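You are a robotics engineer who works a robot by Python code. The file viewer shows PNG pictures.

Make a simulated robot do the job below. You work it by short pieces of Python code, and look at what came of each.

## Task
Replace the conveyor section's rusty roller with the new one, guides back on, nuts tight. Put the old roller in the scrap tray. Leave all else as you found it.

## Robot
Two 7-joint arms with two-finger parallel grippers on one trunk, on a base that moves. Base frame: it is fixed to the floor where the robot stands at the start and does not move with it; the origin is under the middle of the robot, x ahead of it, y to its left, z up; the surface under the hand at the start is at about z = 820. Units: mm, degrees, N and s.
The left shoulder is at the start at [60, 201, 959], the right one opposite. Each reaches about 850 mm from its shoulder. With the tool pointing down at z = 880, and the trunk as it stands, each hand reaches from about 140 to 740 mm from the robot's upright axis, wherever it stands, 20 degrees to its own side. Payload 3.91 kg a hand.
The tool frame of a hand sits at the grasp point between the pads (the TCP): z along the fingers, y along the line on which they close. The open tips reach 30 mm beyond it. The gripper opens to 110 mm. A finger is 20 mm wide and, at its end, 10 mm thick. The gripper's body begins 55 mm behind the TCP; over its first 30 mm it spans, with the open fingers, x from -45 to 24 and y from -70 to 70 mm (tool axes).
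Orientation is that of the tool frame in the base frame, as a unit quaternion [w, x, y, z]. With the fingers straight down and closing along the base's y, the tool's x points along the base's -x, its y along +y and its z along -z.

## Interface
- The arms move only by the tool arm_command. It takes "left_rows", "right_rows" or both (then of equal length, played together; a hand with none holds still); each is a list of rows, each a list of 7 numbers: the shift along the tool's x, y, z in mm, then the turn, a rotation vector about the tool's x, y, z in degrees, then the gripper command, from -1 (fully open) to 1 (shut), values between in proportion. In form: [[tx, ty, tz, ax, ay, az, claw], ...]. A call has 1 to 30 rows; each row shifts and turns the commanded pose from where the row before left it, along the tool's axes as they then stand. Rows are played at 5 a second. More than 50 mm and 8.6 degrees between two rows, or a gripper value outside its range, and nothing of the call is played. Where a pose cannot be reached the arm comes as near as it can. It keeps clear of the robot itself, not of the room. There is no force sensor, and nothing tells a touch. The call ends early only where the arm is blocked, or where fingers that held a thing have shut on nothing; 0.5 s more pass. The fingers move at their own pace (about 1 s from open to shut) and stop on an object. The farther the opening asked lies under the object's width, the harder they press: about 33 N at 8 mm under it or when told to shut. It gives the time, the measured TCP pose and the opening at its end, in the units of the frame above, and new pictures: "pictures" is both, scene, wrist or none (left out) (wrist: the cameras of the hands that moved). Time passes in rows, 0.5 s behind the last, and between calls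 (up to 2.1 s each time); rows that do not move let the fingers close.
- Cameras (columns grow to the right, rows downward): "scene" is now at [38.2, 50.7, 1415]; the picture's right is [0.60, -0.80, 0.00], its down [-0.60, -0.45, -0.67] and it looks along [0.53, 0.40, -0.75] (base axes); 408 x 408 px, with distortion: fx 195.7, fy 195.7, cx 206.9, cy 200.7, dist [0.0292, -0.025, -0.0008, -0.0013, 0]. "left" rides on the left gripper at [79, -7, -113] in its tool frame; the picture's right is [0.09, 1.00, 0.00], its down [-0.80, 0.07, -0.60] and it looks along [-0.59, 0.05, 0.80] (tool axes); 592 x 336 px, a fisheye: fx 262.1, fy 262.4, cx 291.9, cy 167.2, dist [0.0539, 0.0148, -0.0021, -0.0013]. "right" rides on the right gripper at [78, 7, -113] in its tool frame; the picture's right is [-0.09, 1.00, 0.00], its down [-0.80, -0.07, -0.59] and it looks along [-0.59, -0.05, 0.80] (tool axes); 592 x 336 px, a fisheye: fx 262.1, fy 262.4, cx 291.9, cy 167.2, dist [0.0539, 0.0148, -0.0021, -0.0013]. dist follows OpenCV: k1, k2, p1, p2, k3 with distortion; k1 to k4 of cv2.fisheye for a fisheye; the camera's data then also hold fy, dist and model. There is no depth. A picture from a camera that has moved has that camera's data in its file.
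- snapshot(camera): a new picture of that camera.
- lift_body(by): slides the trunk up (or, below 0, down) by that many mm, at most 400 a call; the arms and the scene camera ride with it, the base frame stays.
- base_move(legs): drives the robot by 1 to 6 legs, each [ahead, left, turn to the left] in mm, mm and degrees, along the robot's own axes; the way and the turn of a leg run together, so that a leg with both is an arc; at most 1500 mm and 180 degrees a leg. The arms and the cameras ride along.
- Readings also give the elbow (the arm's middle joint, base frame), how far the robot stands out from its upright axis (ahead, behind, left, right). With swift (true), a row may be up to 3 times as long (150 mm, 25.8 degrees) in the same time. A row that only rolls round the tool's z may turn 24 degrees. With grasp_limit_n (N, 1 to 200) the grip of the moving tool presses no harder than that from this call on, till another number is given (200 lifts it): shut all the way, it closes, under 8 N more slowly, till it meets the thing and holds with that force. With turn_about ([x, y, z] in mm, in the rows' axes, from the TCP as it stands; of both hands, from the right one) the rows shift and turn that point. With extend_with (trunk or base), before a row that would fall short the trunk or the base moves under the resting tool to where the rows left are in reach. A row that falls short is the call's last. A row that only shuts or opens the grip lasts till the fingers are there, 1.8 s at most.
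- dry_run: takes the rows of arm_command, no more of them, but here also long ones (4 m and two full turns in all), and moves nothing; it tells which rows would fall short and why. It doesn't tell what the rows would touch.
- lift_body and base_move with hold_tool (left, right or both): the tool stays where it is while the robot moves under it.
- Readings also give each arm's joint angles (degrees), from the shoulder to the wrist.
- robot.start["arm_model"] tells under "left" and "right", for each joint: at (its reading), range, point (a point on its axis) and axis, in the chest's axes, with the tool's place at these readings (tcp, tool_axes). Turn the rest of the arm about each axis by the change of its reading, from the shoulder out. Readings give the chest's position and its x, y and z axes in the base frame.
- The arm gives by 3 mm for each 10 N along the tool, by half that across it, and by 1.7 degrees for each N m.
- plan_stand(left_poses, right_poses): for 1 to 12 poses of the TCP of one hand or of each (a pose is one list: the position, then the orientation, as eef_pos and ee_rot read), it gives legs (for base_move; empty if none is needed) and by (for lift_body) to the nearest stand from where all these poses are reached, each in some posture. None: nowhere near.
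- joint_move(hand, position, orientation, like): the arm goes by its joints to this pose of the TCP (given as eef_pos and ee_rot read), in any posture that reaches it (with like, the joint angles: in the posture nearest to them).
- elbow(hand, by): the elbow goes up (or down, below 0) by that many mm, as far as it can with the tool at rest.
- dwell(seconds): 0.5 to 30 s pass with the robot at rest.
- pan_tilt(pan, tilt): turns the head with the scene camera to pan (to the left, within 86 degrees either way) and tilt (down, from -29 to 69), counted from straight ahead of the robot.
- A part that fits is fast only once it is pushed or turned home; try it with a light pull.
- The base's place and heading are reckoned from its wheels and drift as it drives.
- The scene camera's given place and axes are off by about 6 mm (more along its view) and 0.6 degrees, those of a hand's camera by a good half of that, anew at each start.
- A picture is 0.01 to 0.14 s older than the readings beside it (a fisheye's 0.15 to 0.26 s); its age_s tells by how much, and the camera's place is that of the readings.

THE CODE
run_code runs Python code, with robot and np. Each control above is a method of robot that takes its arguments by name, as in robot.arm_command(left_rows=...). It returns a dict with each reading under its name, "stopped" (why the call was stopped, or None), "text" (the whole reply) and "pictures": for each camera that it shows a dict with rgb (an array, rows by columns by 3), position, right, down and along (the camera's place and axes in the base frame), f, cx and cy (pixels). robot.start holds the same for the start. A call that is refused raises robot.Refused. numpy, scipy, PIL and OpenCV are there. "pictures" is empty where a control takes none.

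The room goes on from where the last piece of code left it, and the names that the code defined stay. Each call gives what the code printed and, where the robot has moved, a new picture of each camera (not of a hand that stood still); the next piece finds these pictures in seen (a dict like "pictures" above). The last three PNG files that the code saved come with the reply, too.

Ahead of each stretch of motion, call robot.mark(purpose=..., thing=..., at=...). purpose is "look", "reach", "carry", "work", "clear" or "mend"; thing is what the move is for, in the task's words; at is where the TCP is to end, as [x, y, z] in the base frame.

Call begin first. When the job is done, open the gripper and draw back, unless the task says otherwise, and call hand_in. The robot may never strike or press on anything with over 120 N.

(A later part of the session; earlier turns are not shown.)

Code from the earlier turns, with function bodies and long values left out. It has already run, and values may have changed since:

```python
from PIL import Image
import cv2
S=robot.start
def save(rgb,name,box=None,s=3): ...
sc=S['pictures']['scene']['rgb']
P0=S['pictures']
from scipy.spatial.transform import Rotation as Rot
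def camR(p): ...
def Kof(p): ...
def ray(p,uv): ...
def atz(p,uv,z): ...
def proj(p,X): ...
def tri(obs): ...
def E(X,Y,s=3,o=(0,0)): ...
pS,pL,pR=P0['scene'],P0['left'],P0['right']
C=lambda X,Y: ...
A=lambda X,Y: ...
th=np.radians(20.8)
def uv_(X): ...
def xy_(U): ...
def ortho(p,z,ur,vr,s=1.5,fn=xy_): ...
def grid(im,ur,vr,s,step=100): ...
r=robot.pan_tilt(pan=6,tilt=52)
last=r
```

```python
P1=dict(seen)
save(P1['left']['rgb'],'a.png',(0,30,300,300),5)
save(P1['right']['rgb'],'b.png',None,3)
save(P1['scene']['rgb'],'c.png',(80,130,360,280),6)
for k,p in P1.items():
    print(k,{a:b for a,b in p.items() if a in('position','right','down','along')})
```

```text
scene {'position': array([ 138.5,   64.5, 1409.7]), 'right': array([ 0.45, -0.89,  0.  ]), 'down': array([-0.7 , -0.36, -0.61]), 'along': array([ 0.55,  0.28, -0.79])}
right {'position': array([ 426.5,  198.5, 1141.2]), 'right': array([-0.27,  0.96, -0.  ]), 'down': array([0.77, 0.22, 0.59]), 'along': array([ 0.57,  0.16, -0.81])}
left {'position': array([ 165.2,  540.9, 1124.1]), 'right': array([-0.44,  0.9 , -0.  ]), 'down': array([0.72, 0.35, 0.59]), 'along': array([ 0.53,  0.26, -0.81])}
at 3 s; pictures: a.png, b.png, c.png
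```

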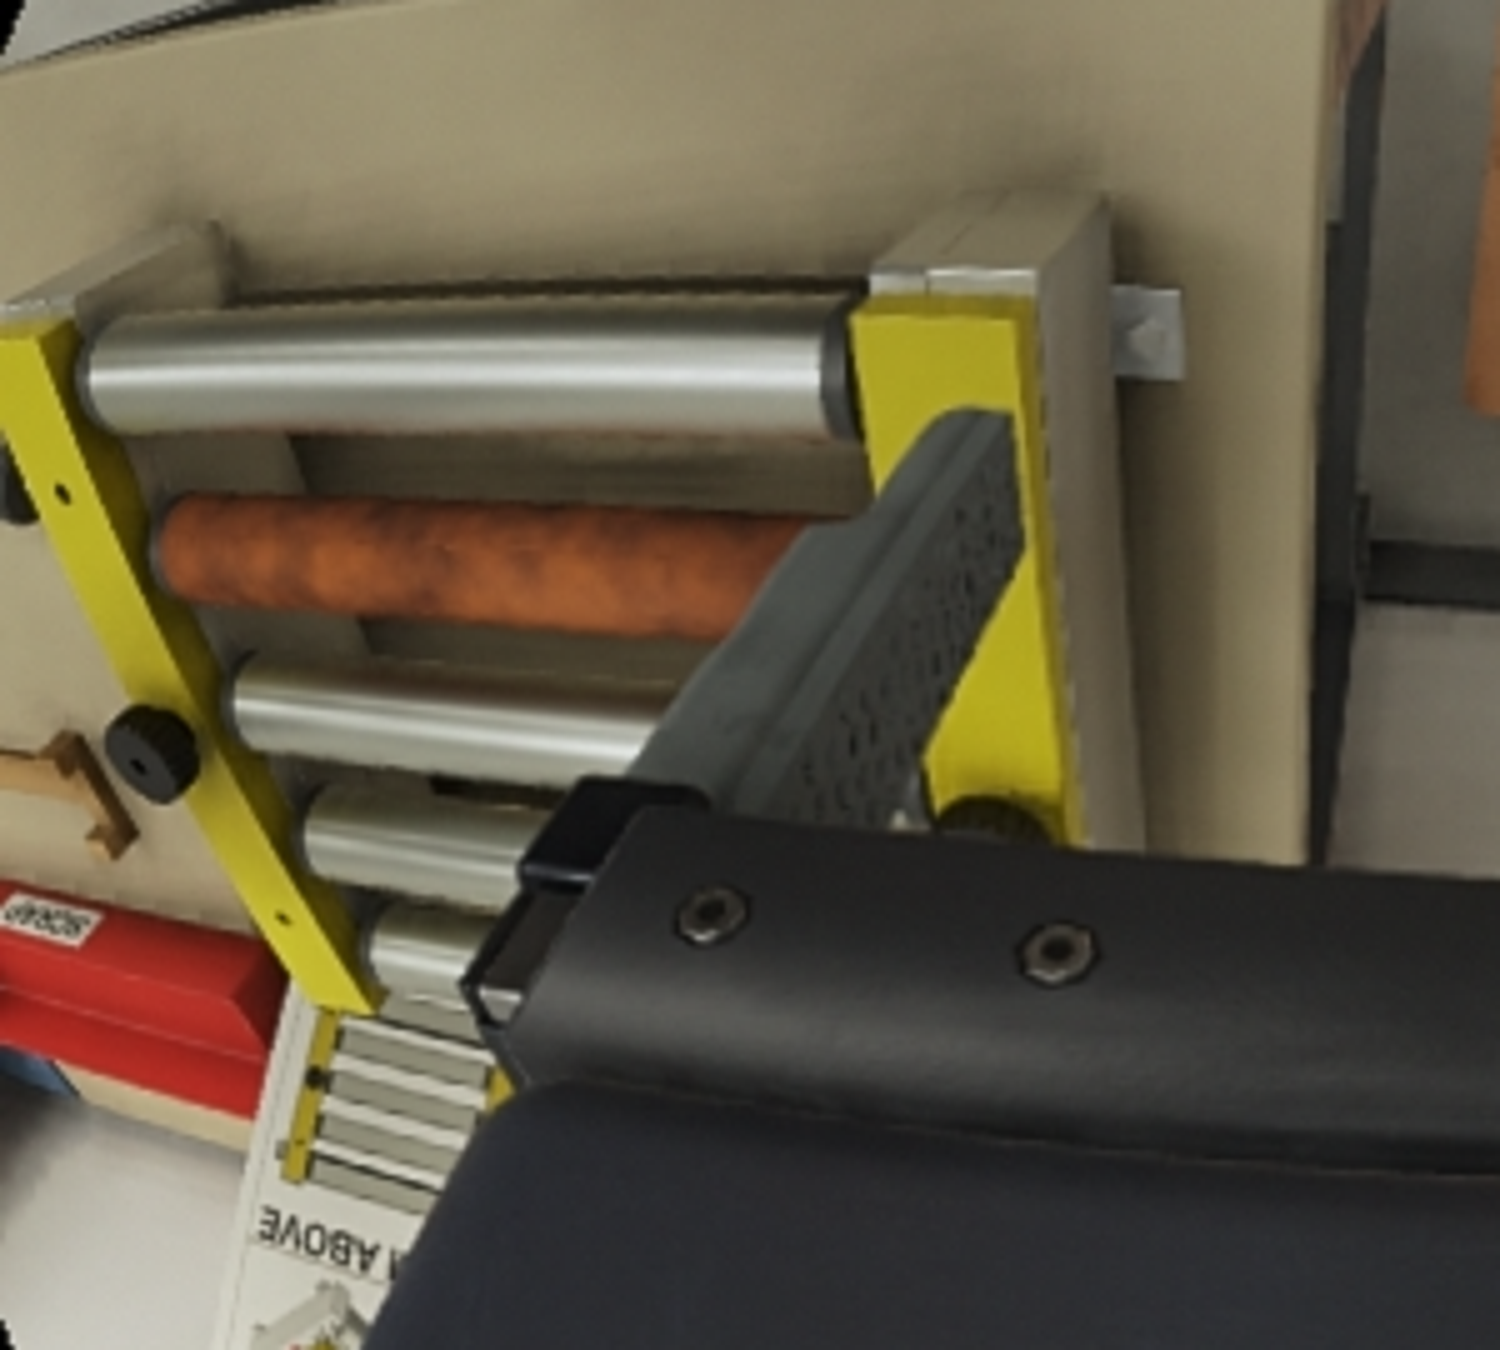

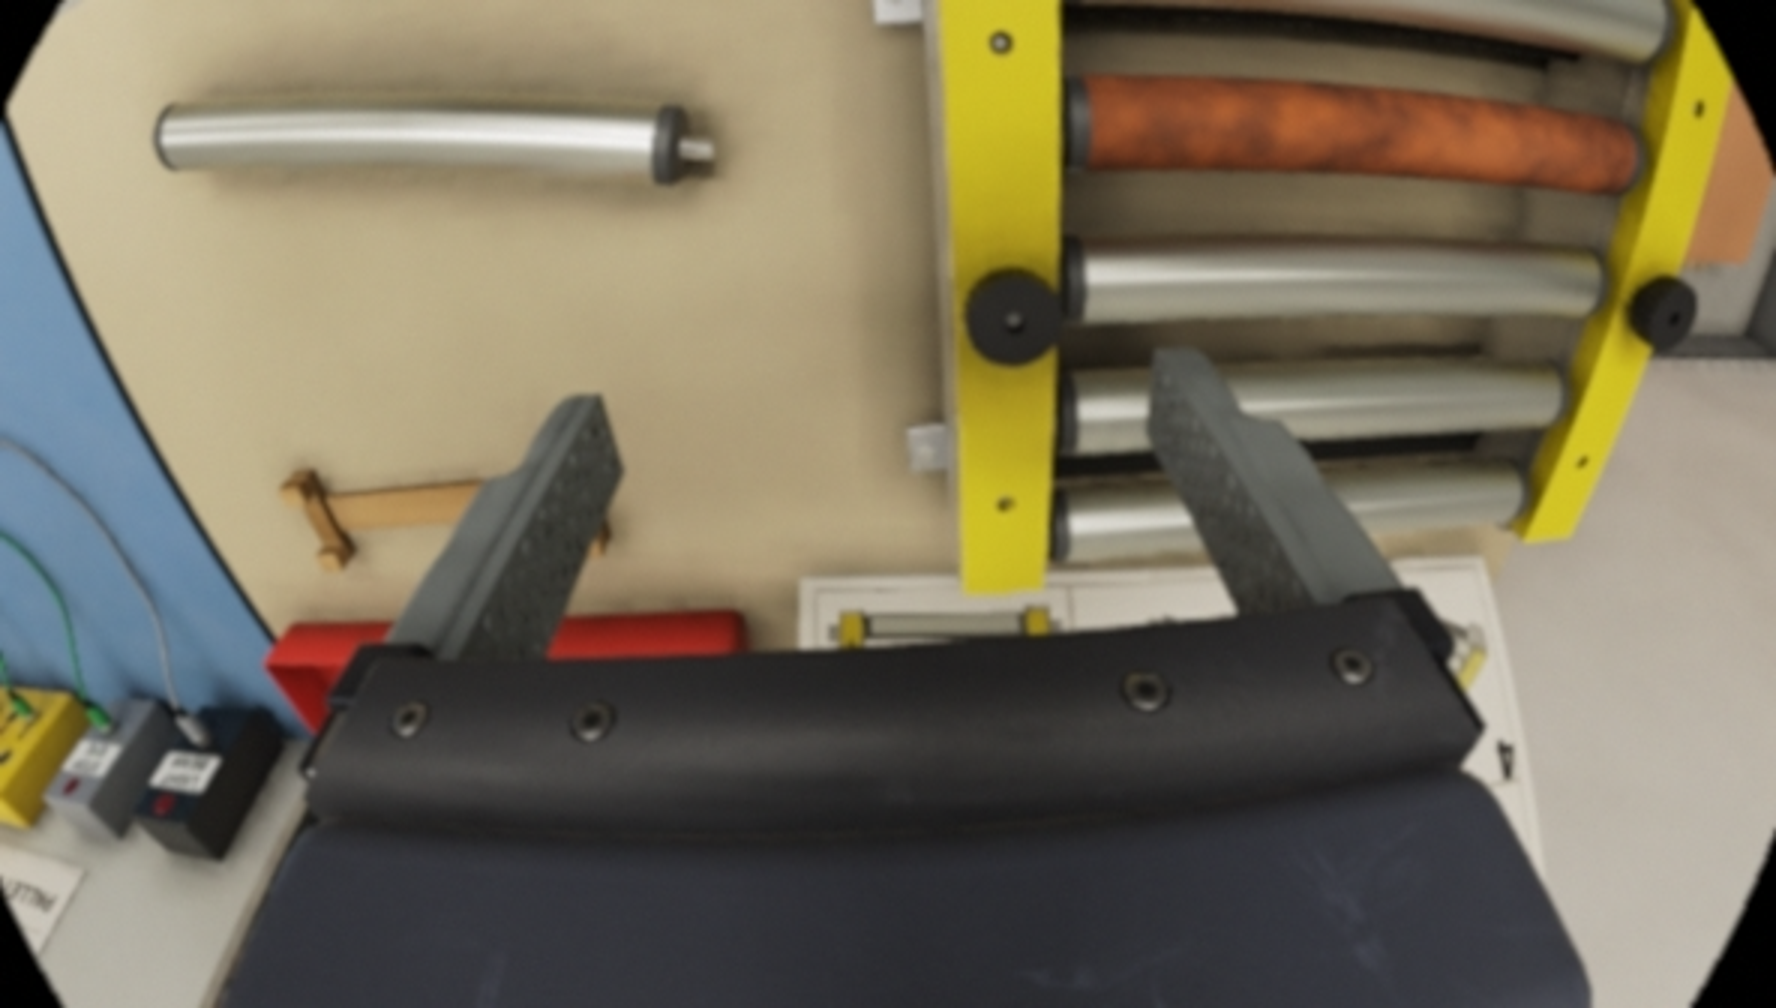

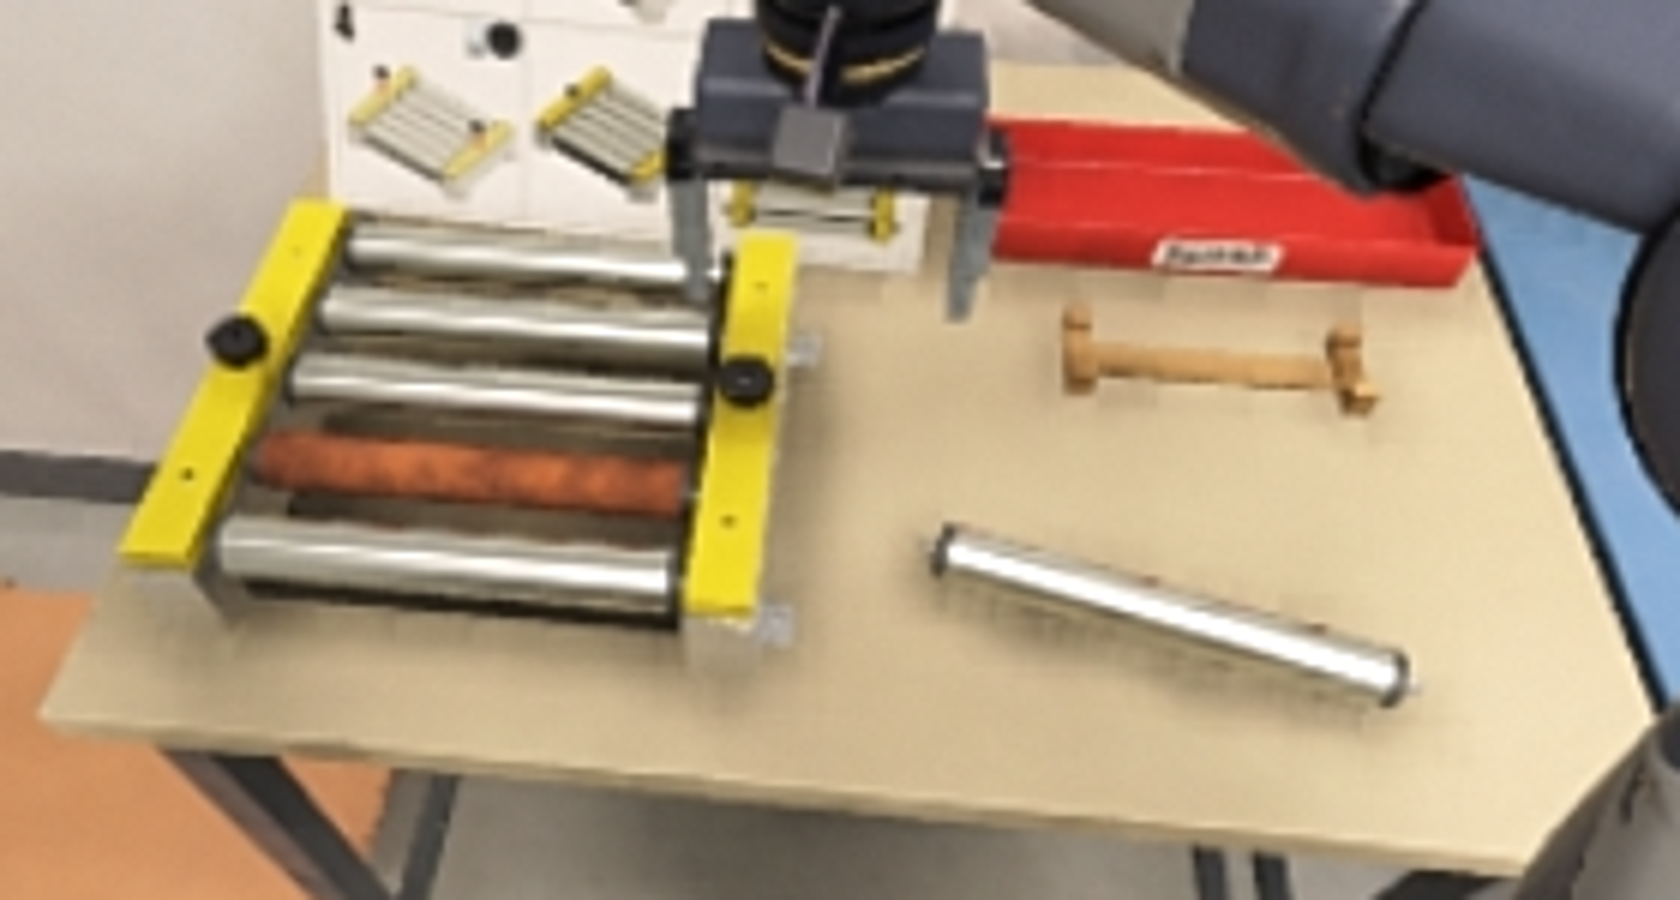

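```python
IM={'S0':pS,'L0':pL,'R0':pR,'S1':P1['scene'],'L1':P1['left'],'R1':P1['right']}
L1=lambda X,Y:E(X,Y,5,(0,30)); S1=lambda X,Y:E(X,Y,6,(80,130))
OBS={
('S0','nL'):C(288,252),('L0','nL'):E(1083,520),('S0','nR'):C(1030,393),('R0','nR'):E(1502,403),
('S0','hLn'):C(201,431),('L0','hLn'):E(1037,282),('S0','hRn'):C(983,589),('L0','hRn'):E(335,488),('R0','hRn'):E(1467,193),
('S0','hRf'):C(1058,274),('R0','hRf'):E(1474,527),
('R1','nR'):E(1014,321),('R1','nL'):E(1673,317),('R1','hRn'):E(1001,43),('R1','hRf'):E(1006,504),('R1','hLn'):E(1699,108),('R1','hLf'):E(1582,461),
('L1','nR'):L1(138,766),('L1','hRn'):L1(63,493),('L1','hRf'):L1(283,918),
('S1','nL'):S1(233,337),('S1','nR'):S1(746,378),('S1','hLn'):S1(187,473),('S1','hLf'):S1(296,250),('S1','hRn'):S1(728,520),('S1','hRf'):S1(761,286),
('L0','cLni'):E(950,152),('L0','cLno'):E(1065,124),('L1','cLni'):L1(853,316),('L1','cLno'):L1(1015,318),
('L0','cRno'):E(247,408),('L0','cRni'):E(299,381),('R0','cRno'):E(1409,76),('R0','cRni'):E(1492,54),('L1','cRni'):L1(37,337),
('R0','cRfo'):E(1442,600),('R0','cRfi'):E(1497,580),('R1','cRfo'):E(964,594),('R1','cRfi'):E(1043,590),('R1','cLfi'):E(1530,543),('R1','cLfo'):E(1572,538),
}
def patches(items,name='a.png',R=14,s=8,cols=7):
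    T=[]
    for it in items:
        p,uv,lab=it[:3]
        M=np.array([[s,0,-s*uv[0]+R*s],[0,s,-s*uv[1]+R*s]],float)
        t=cv2.warpAffine(p['rgb'],M,(2*R*s+1,2*R*s+1),flags=cv2.INTER_CUBIC)
        if len(it)>3: t=np.clip(t.astype(float)*it[3],0,255).astype(np.uint8)
        c=R*s
        for a,b in[((c-14,c),(c-4,c)),((c+4,c),(c+14,c)),((c,c-14),(c,c-4)),((c,c+4),(c,c+14))]: cv2.line(t,a,b,(255,0,0),1)
        cv2.putText(t,lab,(3,14),0,.5,(0,255,255),1)
        T.append(t)
    while len(T)%cols: T.append(np.zeros_like(T[0]))
    Image.fromarray(np.vstack([np.hstack(T[i:i+cols]) for i in range(0,len(T),cols)])).save(name)
patches([(IM[k[0]],v,k[0]+' '+k[1],2.5 if k[1][0]=='n' else 1) for k,v in OBS.items()])
GF={'L':dict(s1=E(426,638),s2=E(634,662),s3=E(1176,690),s4=E(1353,689),t1=E(609,338),t2=E(613,425),t3=E(1157,382),t4=E(1134,458)),
    'R':dict(s1=E(408,719),s2=E(592,720),s3=E(1146,691),s4=E(1352,665),t1=E(601,394),t2=E(623,470),t3=E(1154,349),t4=E(1148,432))}
patches([(IM[h+'0'],v,h+k) for h in 'LR' for k,v in GF[h].items()],'b.png',cols=4)
```

```text
at 3 s; pictures: a.png, b.png
```

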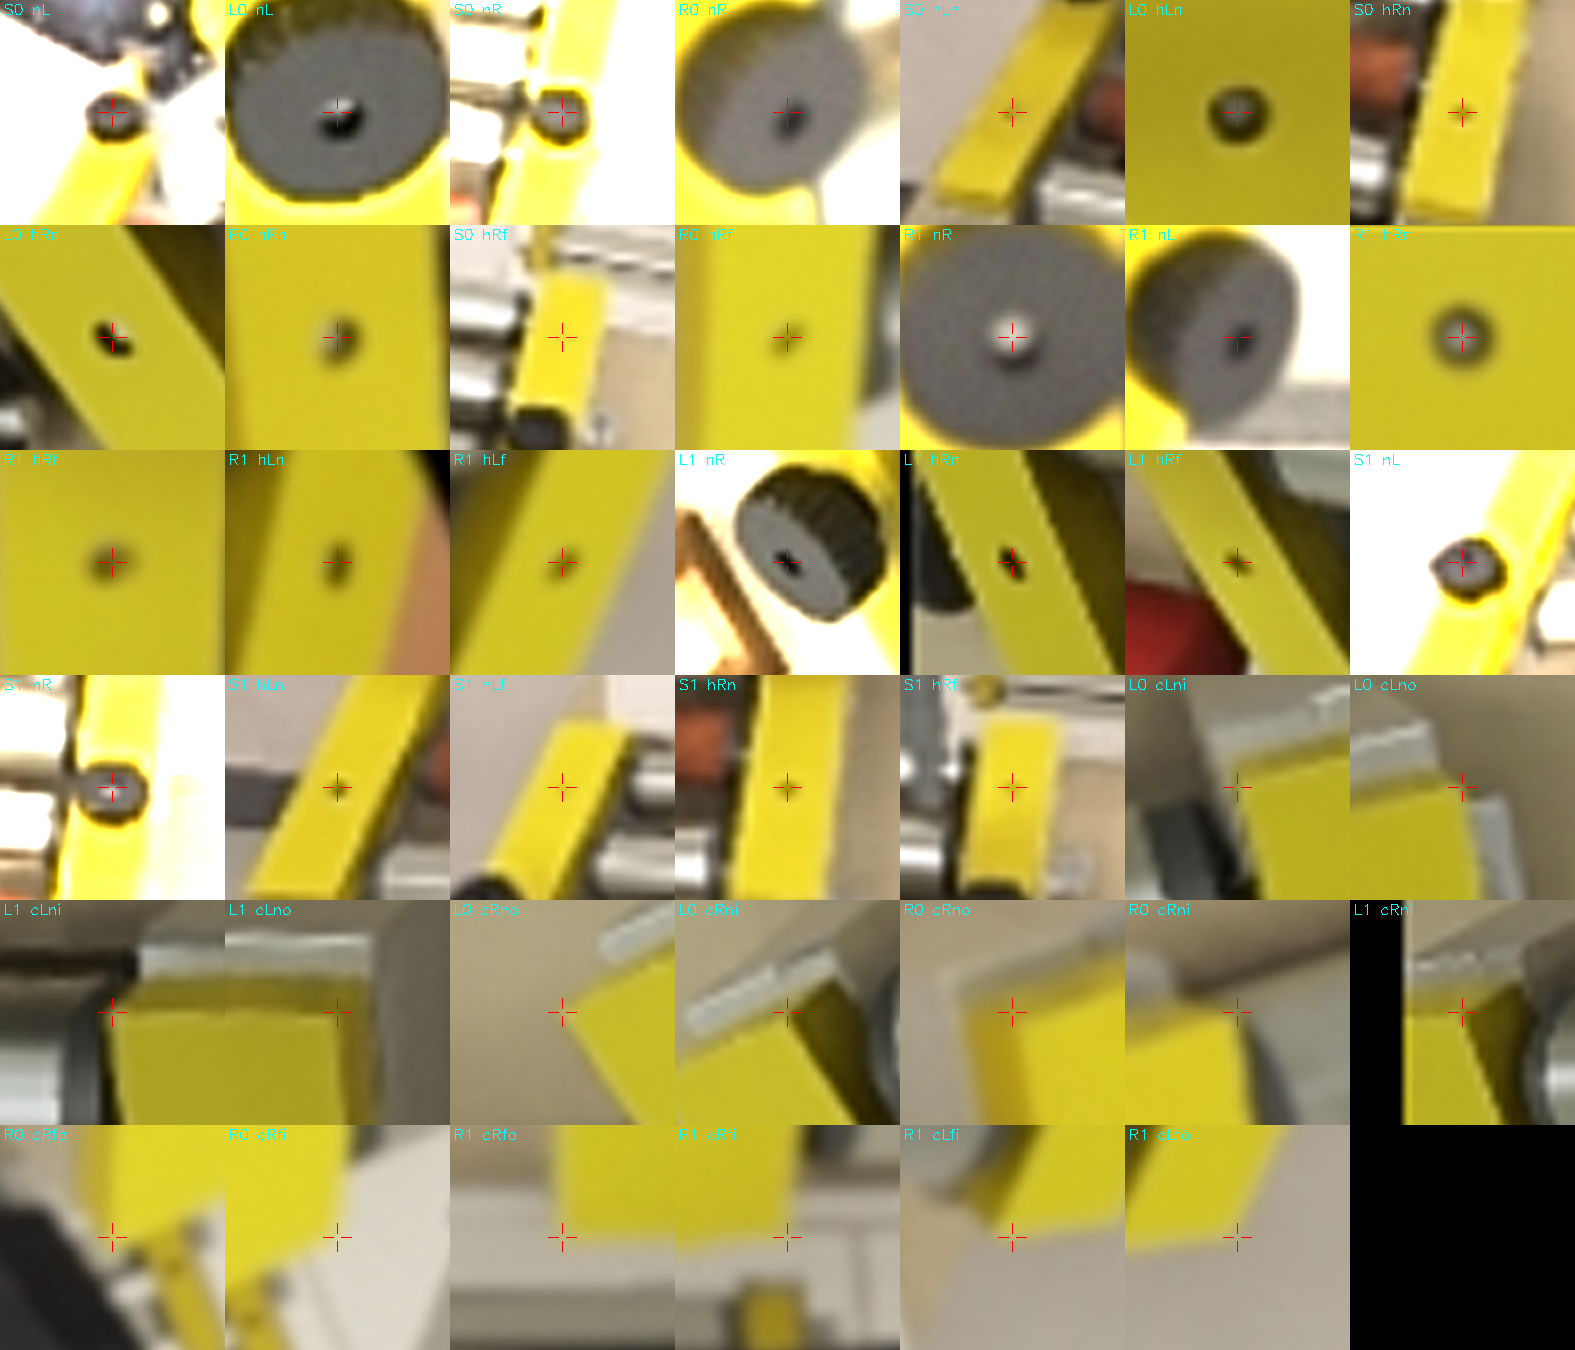

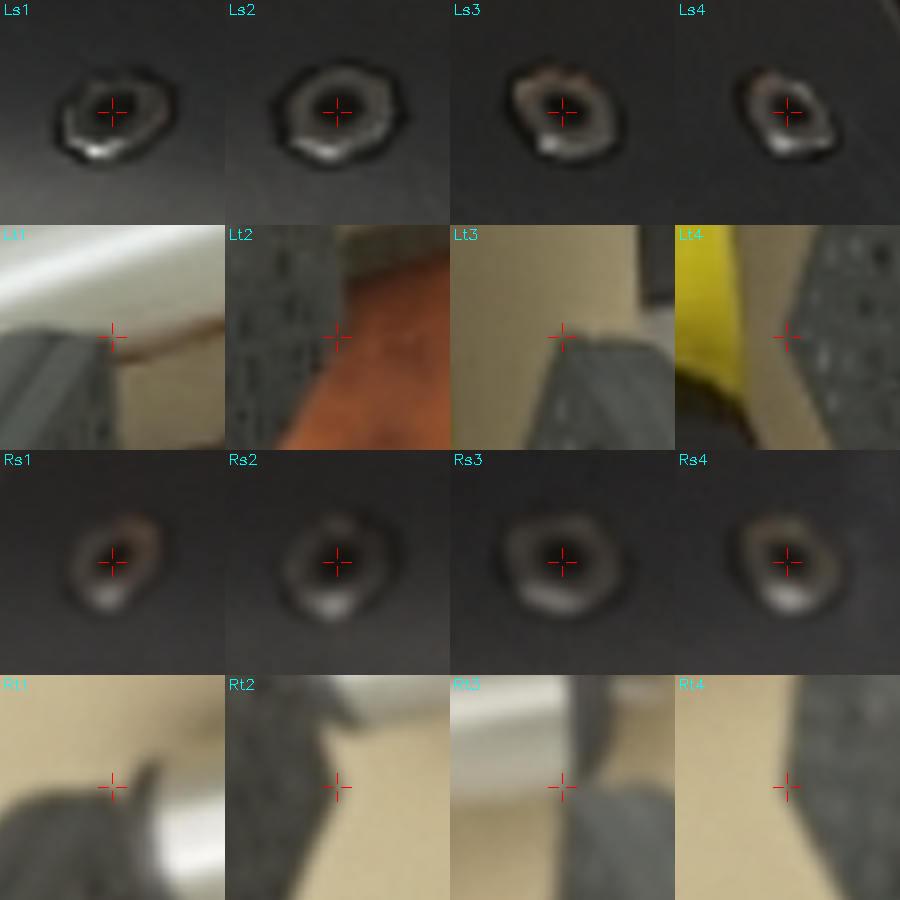

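```python
from scipy.optimize import least_squares
def adj(k,dx,dy): OBS[k]=(OBS[k][0]+dx/8,OBS[k][1]+dy/8)
adj(('L0','nL'),3,4);adj(('R0','nR'),2,6);adj(('L0','hLn'),1,3);adj(('R0','hRn'),0,2);adj(('R1','nR'),1,3);adj(('R1','nL'),3,3);adj(('R1','hLn'),0,3);adj(('R1','hLf'),0,3)
adj(('L0','cLni'),-2,-2);adj(('L0','cLno'),-3,0);adj(('L1','cLni'),-4,0);adj(('R0','cRno'),4,0);adj(('R0','cRfo'),0,6);adj(('R1','cRfo'),-3,0);adj(('R1','cRfi'),3,0);adj(('R1','cLfi'),-14,0);adj(('L1','cRni'),-2,0)
def q2R(q): return Rot.from_quat([q[1],q[2],q[3],q[0]]).as_matrix()
def pose(r,h): return np.array(r[h+'_eef_pos'],float),q2R(r[h+'_ee_rot'])
# nominal cam in tool frame
CT={}
for h,c in(('left','L'),('right','R')):
    o=[]
    for rr,pp in((S,P0[h]),(last,P1[h])):
        t,Rm=pose(rr,h); o.append((Rm.T@(pp['position']-t),Rm.T@camR(pp)))
    print(h,o[0][0],o[1][0])
    Rc=Rot.from_matrix((o[0][1]+o[1][1])/2).as_matrix()
    CT[c]=dict(P0[h]);CT[c].update(position=(o[0][0]+o[1][0])/2,right=Rc[:,0],down=Rc[:,1],along=Rc[:,2])
CAL={c:np.zeros(6) for c in 'SLR'}
def cor(p,e,drift=None):
    q=dict(p);Rm=camR(p);t=p['position']+Rm@e[:3];Rm=Rm@Rot.from_rotvec(np.radians(e[3:])).as_matrix()
    if drift is not None:
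        D=Rot.from_euler('z',drift[2],degrees=True).as_matrix();t=D@t+[drift[0],drift[1],0];Rm=D@Rm
    q.update(position=t,right=Rm[:,0],down=Rm[:,1],along=Rm[:,2]);return q
PT={}
def BA(verbose=True):
    global PT,DR,GP,PE
    names=sorted({k[1] for k in OBS if sum(1 for j in OBS if j[1]==k[1])>=2})
    ims=sorted({k[0] for k in OBS})
    X0=[PT[n] if n in PT else tri([(IM[k[0]],v) for k,v in OBS.items() if k[1]==n])[0] for n in names]
    x0=np.r_[np.zeros(21),[22,45,-60,22,23,-60,8,30,0],np.ravel(X0),np.zeros(6*len(ims))]
    byim={i:[(names.index(k[1]),v) for k,v in OBS.items() if k[0]==i and k[1] in names] for i in ims}
    def f(x,show=False):
        cal={c:x[6*i:6*i+6] for i,c in enumerate('SLR')};dr=x[18:21];g=x[21:30];X=x[30:30+3*len(names)].reshape(-1,3);pe=x[30+3*len(names):].reshape(-1,6)
        res=[cal['S']/[4,4,6,.45,.45,.45],cal['L']/[2,2,3,.25,.25,.25],cal['R']/[2,2,3,.25,.25,.25],dr/[3,3,.5],[(g[7]-30)/1.5,(g[8])/1.0],(pe/[.3,.3,.3,.07,.07,.07]).ravel()]
        for j,i in enumerate(ims):
            if not byim[i]: continue
            p=cor(IM[i],cal[i[0]]+pe[j],dr if i[1:]=='0' else None)
            d=proj(p,X[[a for a,b in byim[i]]]).reshape(-1,2)-np.array([b for a,b in byim[i]])
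            if show: print(i,'rms %.2f'%np.sqrt((d**2).mean()),[(names[a],dd.round(1).tolist()) for (a,b),dd in zip(byim[i],d) if np.abs(dd).max()>.8])
            res.append(d.ravel()/.4)
        for c,w in(('L',55),('R',54.9)):
            w=w+g[8]
            G=np.array([[g[0],-g[1],g[2]],[g[3],-g[4],g[5]],[g[3],g[4],g[5]],[g[0],g[1],g[2]],[g[6],-w,g[7]],[-g[6],-w,g[7]],[g[6],w,g[7]],[-g[6],w,g[7]]])
            d=proj(cor(CT[c],cal[c]),G)-np.array(list(GF[c].values()))
            if show: print(c,'grip',d.round(1).tolist())
            res.append((d/np.array([.5]*4+[1.]*4)[:,None]).ravel())
        return np.concatenate(res)
    s=least_squares(f,x0,loss='soft_l1',f_scale=2)
    x=s.x; sd=np.sqrt(np.diag(np.linalg.pinv(s.jac.T@s.jac)))
    for i,c in enumerate('SLR'): CAL[c]=x[6*i:6*i+6]
    DR=x[18:21];GP=x[21:30];PT={n:x[30+3*i:33+3*i] for i,n in enumerate(names)}
    PE=dict(zip(ims,x[30+3*len(names):].reshape(-1,6)))
    if verbose:
        f(x,True);print(CAL,'sd',sd[6:18],'drift',DR,'grip',GP)
        for i,n in enumerate(names): print(n,PT[n],'uv',uv_(PT[n]),'sd',sd[30+3*i:33+3*i])
BA()
```

```text
left [  78.02   -6.2  -111.94] [  79.62   -5.32 -111.51]
right [  77.57    7.57 -113.17] [  79.14    8.64 -112.72]
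L0 rms 0.25 []
L1 rms 0.13 []
R0 rms 0.21 []
R1 rms 0.10 []
S0 rms 0.29 []
S1 rms 0.28 []
L grip [[0.1, -0.0], [-0.1, -0.2], [-0.1, 0.1], [0.1, 0.2], [-0.5, -0.2], [0.8, -1.7], [-0.1, 0.0], [-0.3, 0.4]]
R grip [[0.0, -0.2], [-0.1, 0.3], [-0.1, -0.1], [0.1, -0.1], [0.1, -0.1], [0.7, 0.4], [0.7, 0.4], [-0.3, 0.2]]
{'S': array([-2.73,  0.83, 12.7 , -0.17,  0.13,  0.14]), 'L': array([-2.6 ,  1.16, -0.06, -0.1 ,  0.14, -0.  ]), 'R': array([-2.11, -1.94,  2.43,  0.03,  0.2 , -0.02])} sd [0.53 0.86 1.89 0.18 0.15 0.08 0.43 0.87 1.87 0.19 0.16 0.08] drift [ 1.11  0.17 -0.09] grip [ 23.73  46.35 -66.1   23.3   25.6  -65.74   9.7   28.81   1.57]
cLni [291.34 467.91 895.09] uv [438.51 333.96 895.09] sd [1.32 0.74 2.51]
cLno [279.14 499.55 894.81] uv [438.34 367.87 894.81] sd [1.29 0.7  2.51]
cRfi [622.86 325.76 895.28] uv [697.94  83.34 895.28] sd [2.49 1.66 3.04]
cRfo [632.16 292.16 897.17] uv [694.71  48.64 897.17] sd [2.42 1.35 2.91]
cRni [380.16 233.98 894.51] uv [438.47  83.73 894.51] sd [1.23 0.77 2.01]
cRno [391.81 201.82 894.42] uv [437.95  49.53 894.42] sd [1.29 0.81 2.07]
hLf [485.04 559.49 894.18] uv [652.1  350.79 894.18] sd [1.8  3.95 3.58]
hLn [329.46 500.81 893.59] uv [485.83 351.18 893.59] sd [1.24 1.08 2.31]
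hRf [585.23 293.25 895.  ] uv [651.23  66.31 895.  ] sd [1.63 0.82 2.31]
hRn [430.23 234.4  894.35] uv [485.43  66.34 894.35] sd [1.21 0.64 2.04]
nL [406.84 530.16 911.66] uv [568.59 351.14 911.66] sd [1.4  1.23 2.25]
nR [507.51 263.53 912.67] uv [568.01  66.13 912.67] sd [1.33 0.71 2.15]
at 3 s; pictures: none, as the robot has not moved
```

```python
for h in('left','right'):
    r=robot.snapshot(camera=h)
    print(r.keys()); print(r['text'])
    pp=r['pictures'][h]; print(pp['position'],P1[h]['position'],pp['along'].tolist(),P1[h]['along'].tolist())
    print(np.abs(pp['rgb'].astype(int)-P1[h]['rgb']).mean())
    a=cv2.cvtColor(pp['rgb'],cv2.COLOR_RGB2GRAY).astype(np.float32)[:120];b=cv2.cvtColor(P1[h]['rgb'],cv2.COLOR_RGB2GRAY).astype(np.float32)[:120]
    print(cv2.phaseCorrelate(a,b))
print(last['left_ee_rot'],last['left_eef_pos'])
```

```text
dict_keys(['stopped', 'text', 'taken', 'pictures'])
taken
[ 165.2  540.9 1124.1] [ 165.2  540.9 1124.1] [0.5336, 0.2572, -0.8057] [0.5336, 0.2572, -0.8057]
11.884555314242814
((-0.01412926049744101, -0.008062317623114268), 0.9924999860127767)
dict_keys(['stopped', 'text', 'taken', 'pictures'])
taken
[ 426.5  198.5 1141.2] [ 426.5  198.5 1141.2] [0.5713, 0.1589, -0.8052] [0.5713, 0.1589, -0.8052]
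2.9157500134062633
((-0.0022761720719586265, 0.006052650541029436), 0.9997635705735949)
[-0.001, -0.18, 0.984, -0.001] [237.6, 573.8, 1012.4]
at 3 s; pictures: none, as the robot has not moved
```

```python
def CI(i): return cor(IM[i],CAL[i[0]]+PE.get(i,np.zeros(6)),DR if i[1:]=='0' else None)
def overlay(p,polys,name,box=None,s=4,gain=1.0):
    H,W=p['rgb'].shape[:2]; box=box or (0,0,W,H)
    im=cv2.resize(p['rgb'][box[1]:box[3],box[0]:box[2]],None,fx=s,fy=s,interpolation=cv2.INTER_CUBIC)
    if gain!=1: im=(255*(im/255.)**(1/gain)).astype(np.uint8)
    for P in polys:
        q=proj(p,np.array([xy_(a) for a in P])).reshape(-1,2); q=((q-[box[0],box[1]]+.5)*s-.5)
        if np.abs(q).max()>2e4: continue
        cv2.polylines(im,[(q*16).astype(np.int32)],False,(255,0,255),1,cv2.LINE_AA,4)
    Image.fromarray(im).save(name)
def line(a,b,n=20): return np.linspace(a,b,n)
def circ(c,r,ax='z'):
    t=np.linspace(0,2*np.pi,40);o=np.zeros_like(t)
    return np.array(c)+r*(np.c_[np.cos(t),np.sin(t),o] if ax=='z' else np.c_[np.cos(t),o,np.sin(t)])
def rect(u0,u1,v0,v1,z): return np.vstack([line([u0,v0,z],[u1,v0,z]),line([u1,v0,z],[u1,v1,z]),line([u1,v1,z],[u0,v1,z]),line([u0,v1,z],[u0,v0,z])])
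M=[]
for v in(66.2,351.1):
    M+=[rect(438.3,698.3,v-17,v+17,894.5),rect(438.3,698.3,v-17,v+17,878.5),circ([568.3,v,912.3],15),circ([568.3,v,894.5],15),line([433,v-17,820],[433,v+17,820])]
for k in range(-2,3):
    for v in(86,331.3): M+=[circ([568.3+54*k,v,868],16,'v')]
overlay(CI('L1'),M,'a.png',(0,50,260,250),6)
overlay(CI('R1'),M,'b.png',(280,0,592,210),5)
overlay(CI('L0'),M,'c.png',(280,10,420,220),6,1.5)
```

```text
at 3 s; pictures: a.png, b.png, c.png
```

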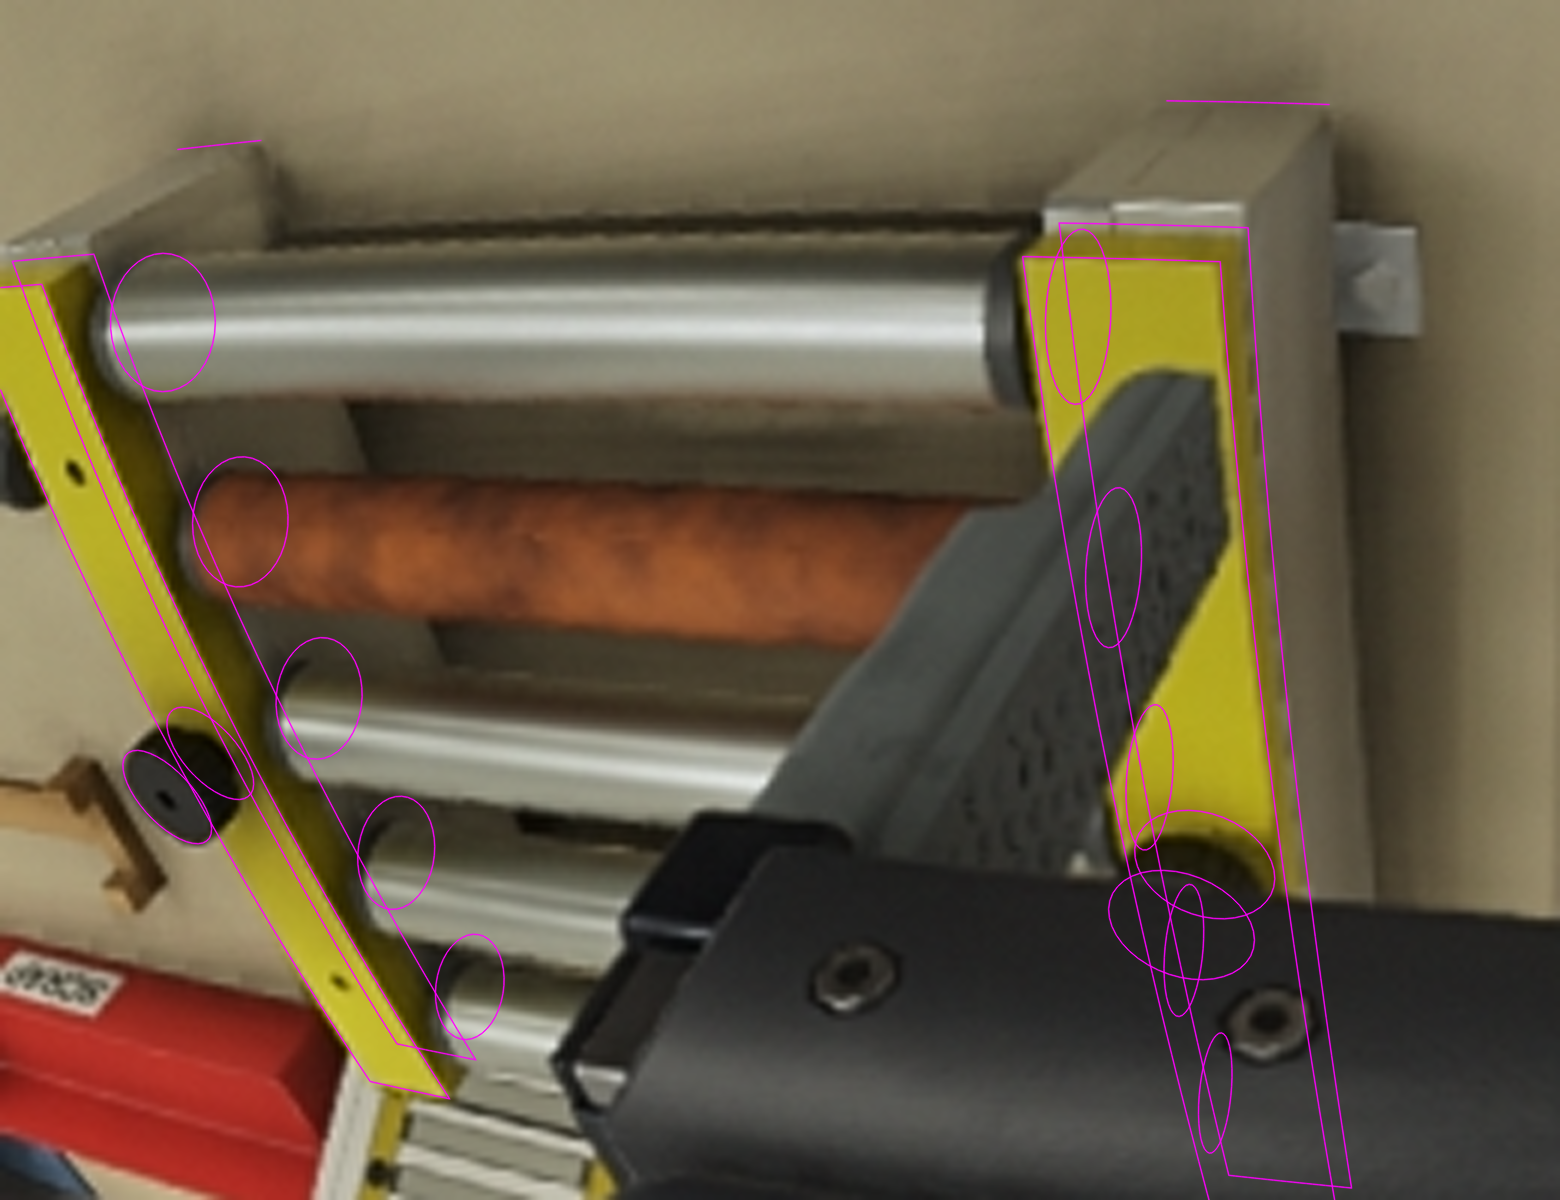

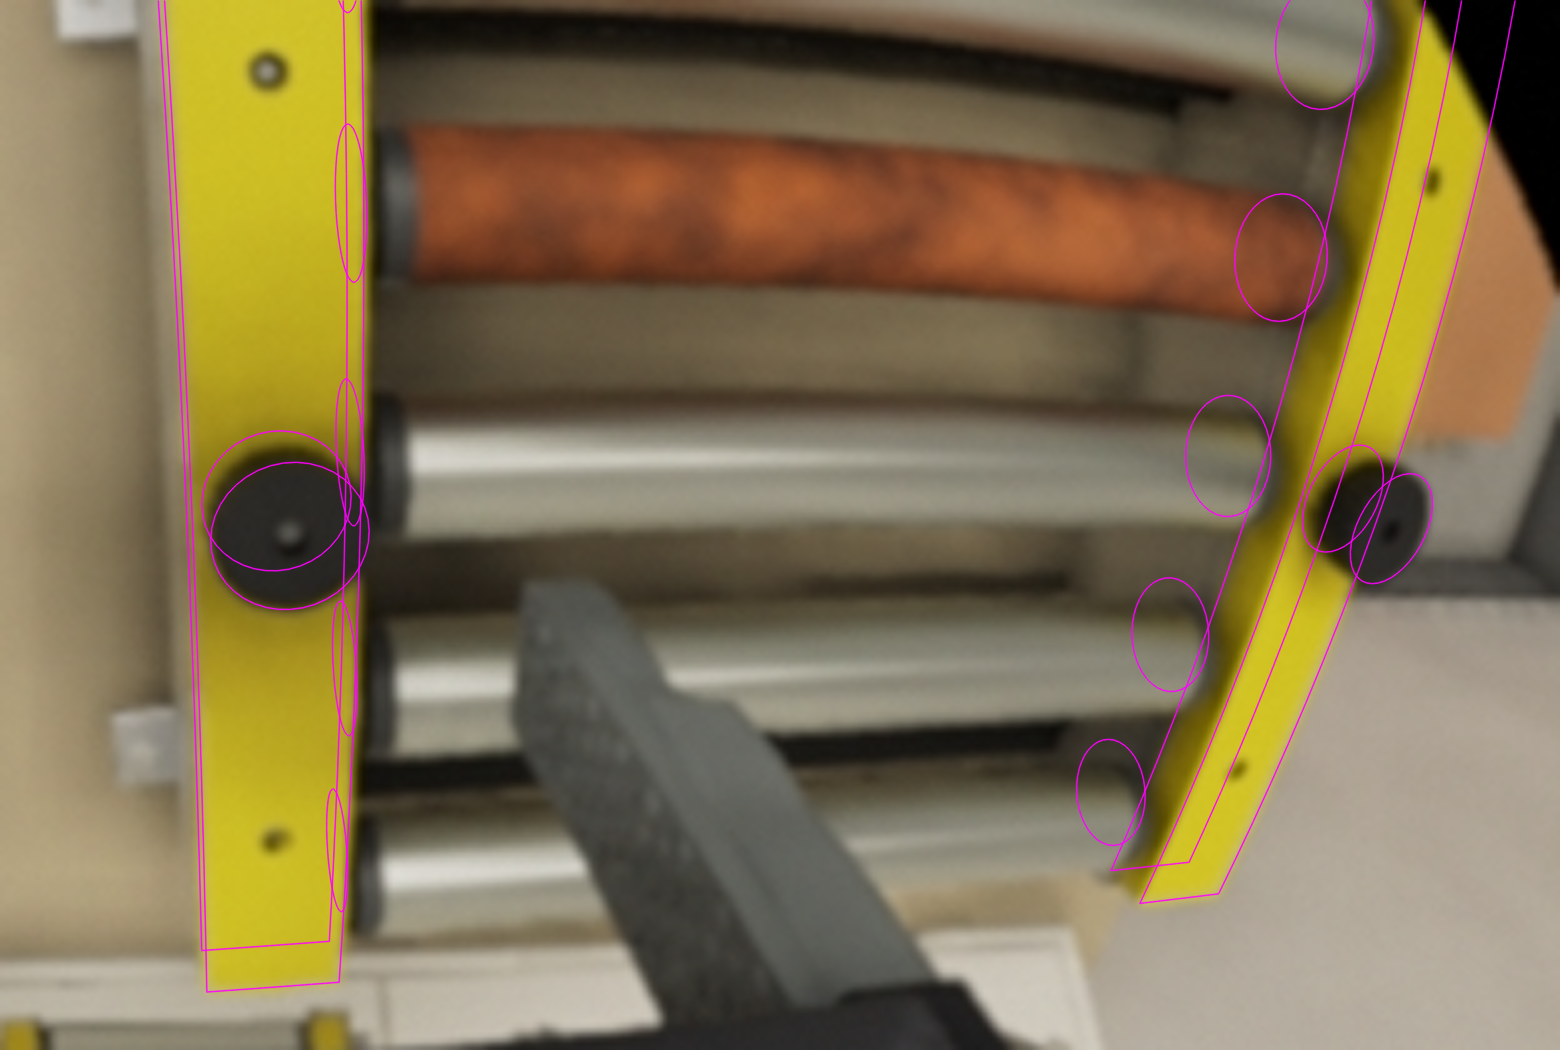

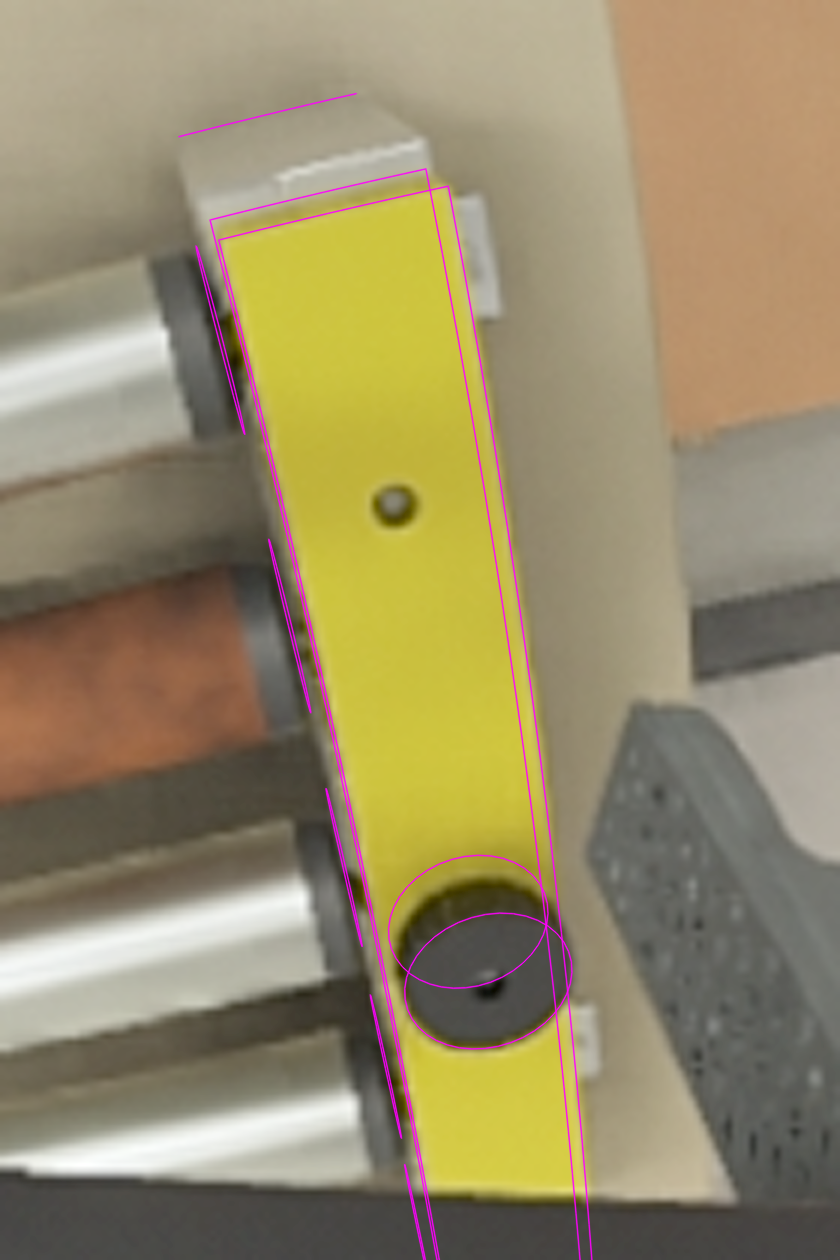

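```python
D0=np.diag([-1.,1,-1])
def Rz(a): return Rot.from_euler('z',a,degrees=True).as_matrix()
RT=Rz(np.degrees(th))
def Rof(w):
    # w=[u,v,z,yaw,tilt about u,tilt about v,opening]
    return RT@Rot.from_rotvec(np.radians([w[4],w[5],0])).as_matrix()@Rz(w[3])@D0
def meas(r,h,near=0):
    t,Rm=pose(r,h); A_=RT.T@Rm@D0; z=A_[:,2]
    ax=np.cross([0,0,1],z); n=np.linalg.norm(ax); rv=ax/n*np.arcsin(n) if n>1e-9 else ax
    B=Rot.from_rotvec(-rv).as_matrix()@A_; y=np.degrees(np.arctan2(B[1,0],B[0,0])); y+=360*np.round((near-y)/360)
    return np.r_[uv_(t),y,np.degrees(rv[:2]),r[h+'_width']]
CMD={h:meas(last,h) for h in('left','right')}
print(CMD)
for h in CMD: CMD[h][3]=-0.05;CMD[h][4:6]=0;CMD[h][6]=110
def torows(w0,W):
    rows=[];t0,R0=xy_(w0[:3]),Rof(w0)
    for w in W:
        t,Rm=xy_(w[:3]),Rof(w)
        rows.append([float(round(a,5)) for a in np.r_[R0.T@(t-t0),np.degrees(Rot.from_matrix(R0.T@Rm).as_rotvec()),np.clip(1-w[6]/55,-1,1)]]);t0,R0=t,Rm
    return rows
def ease(n,k=2):
    w=np.minimum(np.minimum(np.arange(1,n+1),np.arange(n,0,-1))/(k+1.),1);return np.cumsum(w)/w.sum()
def curve(pts,blend=25):
    pts=[np.array(p,float) for p in pts];out=[pts[0]]
    for i in range(1,len(pts)-1):
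        a,b,c=pts[i-1:i+2];la=np.linalg.norm((b-a)[:3])+1e-6;lc=np.linalg.norm((c-b)[:3])+1e-6
        p=b+(a-b)*min(.5,blend/la);q=b+(c-b)*min(.5,blend/lc)
        out+=[(1-t)**2*p+2*t*(1-t)*b+t*t*q for t in np.linspace(0,1,12)]
    return np.array(out+[pts[-1]])
def path(pts,n=None,v=35,w=8.2,blend=25,k=2):
    c=curve(pts,blend);d=np.diff(c,axis=0)
    s=np.r_[0,np.cumsum(np.maximum(np.linalg.norm(d[:,:3],axis=1)/v,np.linalg.norm(d[:,3:6],axis=1)/w)+1e-9)]
    m=1
    while np.diff(np.r_[0,ease(m,k)]).max()*s[-1]>1: m+=1
    m=max(m,n or 0)
    e=ease(m,k)*s[-1]
    return list(np.array([np.interp(e,s,c[:,j]) for j in range(7)]).T)
LOG=[]
def play(left=None,right=None,pictures='none',quiet=False,**kw):
    global last
    W={h:list(x) for h,x in(('left',left),('right',right)) if x is not None}
    n=max(len(x) for x in W.values())
    for h in W: W[h]+= [W[h][-1]]*(n-len(W[h]))
    for i in range(0,n,30):
        a={h+'_rows':torows(CMD[h],W[h][i:i+30]) for h in W}
        if pictures!='none' and i+30>=n: a['pictures']=pictures
        r=robot.arm_command(**a,**kw);last=r
        for h in W: CMD[h]=np.array(W[h][i:i+30][-1],float)
        LOG.append((r,{h:CMD[h].copy() for h in CMD}))
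        if r['stopped']:
            print('STOPPED',r['text']);raise RuntimeError('stopped')
    if not quiet: show(W)
    return r
def show(hs=('left','right')):
    for h in hs:
        m=meas(last,h,CMD[h][3]);print(h[0],'t',last['t'],'at',m,'err',(m-CMD[h])[:6],'j',last[h+'_joint angles'])
def W_(h,**k):
    w=CMD[h].copy() if isinstance(h,str) else np.array(h,float)
    for a,b in k.items():
        i=['u','v','z','y','tu','tv','o'].index(a.lstrip('d'))
        w[i]=w[i]+b if a[0]=='d' else b
    return w
def mark(p,t,w): robot.mark(purpose=p,thing=t,at=[float(round(a,1)) for a in xy_(w[:3])])
def dry(**W):
    r=robot.dry_run(**{h+'_rows':torows(CMD[h],x) for h,x in W.items()});print(r['text']);return r
aL=[568.6,351.1,958,-140,0,0,52];aR=[568.0,66.1,958,-120,0,0,52]
def stroke(a): return [W_(a,z=929)]+[W_(a,z=929,dy=d) for d in(80,160,240,320)]
r=dry(left=[(CMD['left']+aL)/2,np.array(aL)]+stroke(aL),right=[(CMD['right']+aR)/2,np.array(aR)]+stroke(aR))
print({k:v for k,v in r.items() if k!='text'})
```

```text
{'left': array([ 425.87,  452.03, 1012.4 ,   -0.07,   -0.09,    0.13,  110.  ]), 'right': array([ 548.04,   25.12, 1028.3 ,    0.05,   -0.2 ,    0.15,  109.5 ])}
every row is in reach
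{'stopped': None, 'every row is in reach': '', 'pictures': {}}
at 3 s; pictures: scene
```

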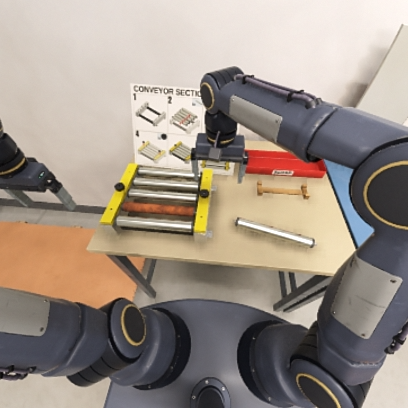

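```python
mark('reach','the guides\' nuts',np.array(aR))
pl=path([CMD['left'],W_(aL,dz=25,y=-118),aL],blend=40,k=1);pr=path([CMD['right'],W_(aR,dz=25,y=-95),aR],n=len(pl),blend=40,k=1)
print(len(pl))
r=play(pl,pr,pictures='wrist')
for h in('left','right'):
    t,Rm=pose(r,h);print(Rm.T@(r['pictures'][h]['position']-t))
```

```text
19
l t 8.1 at [ 568.17  351.55  958.5  -140.03   -0.26    0.19   53.1 ] err [-0.43  0.45  0.5  -0.03 -0.26  0.19] j [21.6, 19.0, 15.9, 85.5, -25.6, 75.4, -140.2]
r t 8.1 at [ 566.14   64.89  959.2  -119.72   -0.29    0.14   52.2 ] err [-1.86 -1.21  1.2   0.28 -0.29  0.14] j [-56.5, 47.9, -32.1, 72.5, 6.3, 75.7, 148.9]
[  78.91   -6.18 -113.54]
[  80.07    6.11 -113.85]
at 8 s; pictures: scene, right, left
```

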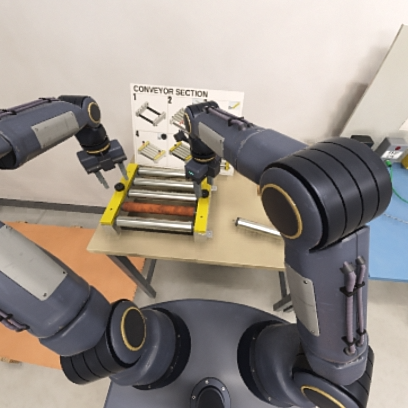

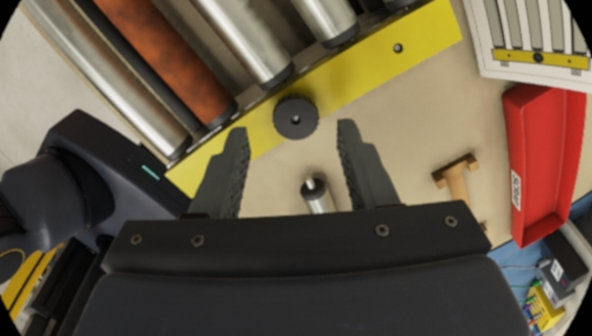

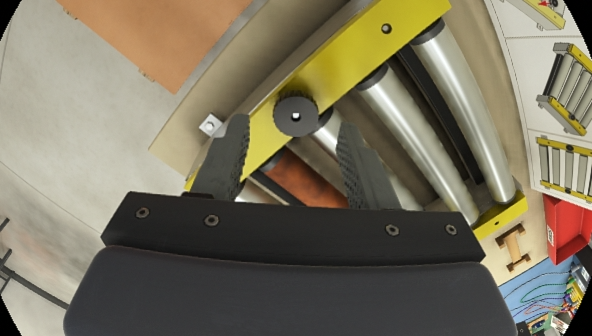

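```python
IM['L2']=seen['left'];IM['R2']=seen['right']
IC={'L2':CMD['left'].copy(),'R2':CMD['right'].copy()}
def camin(p,w):
    Rm=Rof(w);return Rm.T@(p['position']-xy_(w[:3])),Rm.T@camR(p)
for h,c in(('left','L'),('right','R')):
    for p in(r['pictures'][h],seen[h]):
        t,Rm=camin(p,CMD[h]);print(h,p['position'],t,np.degrees(Rot.from_matrix(Rm@camR(CT[c]).T).as_rotvec()))
def pred(i,names=None,R=14,s=8,name='a.png'):
    out=[]
    for ii in i:
        p=CI(ii)
        for n in(names or PT):
            q=proj(p,PT[n])
            if 2<q[0]<590 and 2<q[1]<260: out.append((p,q,ii+' '+n,2 if n[0]=='n' else 1));PRED[(ii,n)]=q
    patches(out,name,R,s,6)
PRED={}
PT['cLfi']=xy_([698.5,334,894.5]);PT['cLfo']=xy_([698.5,368,894.5])
pred(['L2','R2'])
save(IM['L2']['rgb'],'b.png',(170,0,540,250),4);save(IM['R2']['rgb'],'c.png',(130,0,500,250),4)
```

```text
left [ 439.6  602.9 1071.6] [  79.49   -6.92 -113.6 ] [-0.2  -0.42  0.11]
left [ 439.6  602.9 1071.6] [  79.49   -6.92 -113.6 ] [-0.2  -0.42  0.11]
right [ 524.7  340.5 1072.6] [  78.77    4.66 -114.6 ] [ 0.03 -0.48 -0.3 ]
right [ 524.7  340.5 1072.6] [  78.77    4.66 -114.6 ] [ 0.03 -0.48 -0.3 ]
at 8 s; pictures: a.png, b.png, c.png
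```

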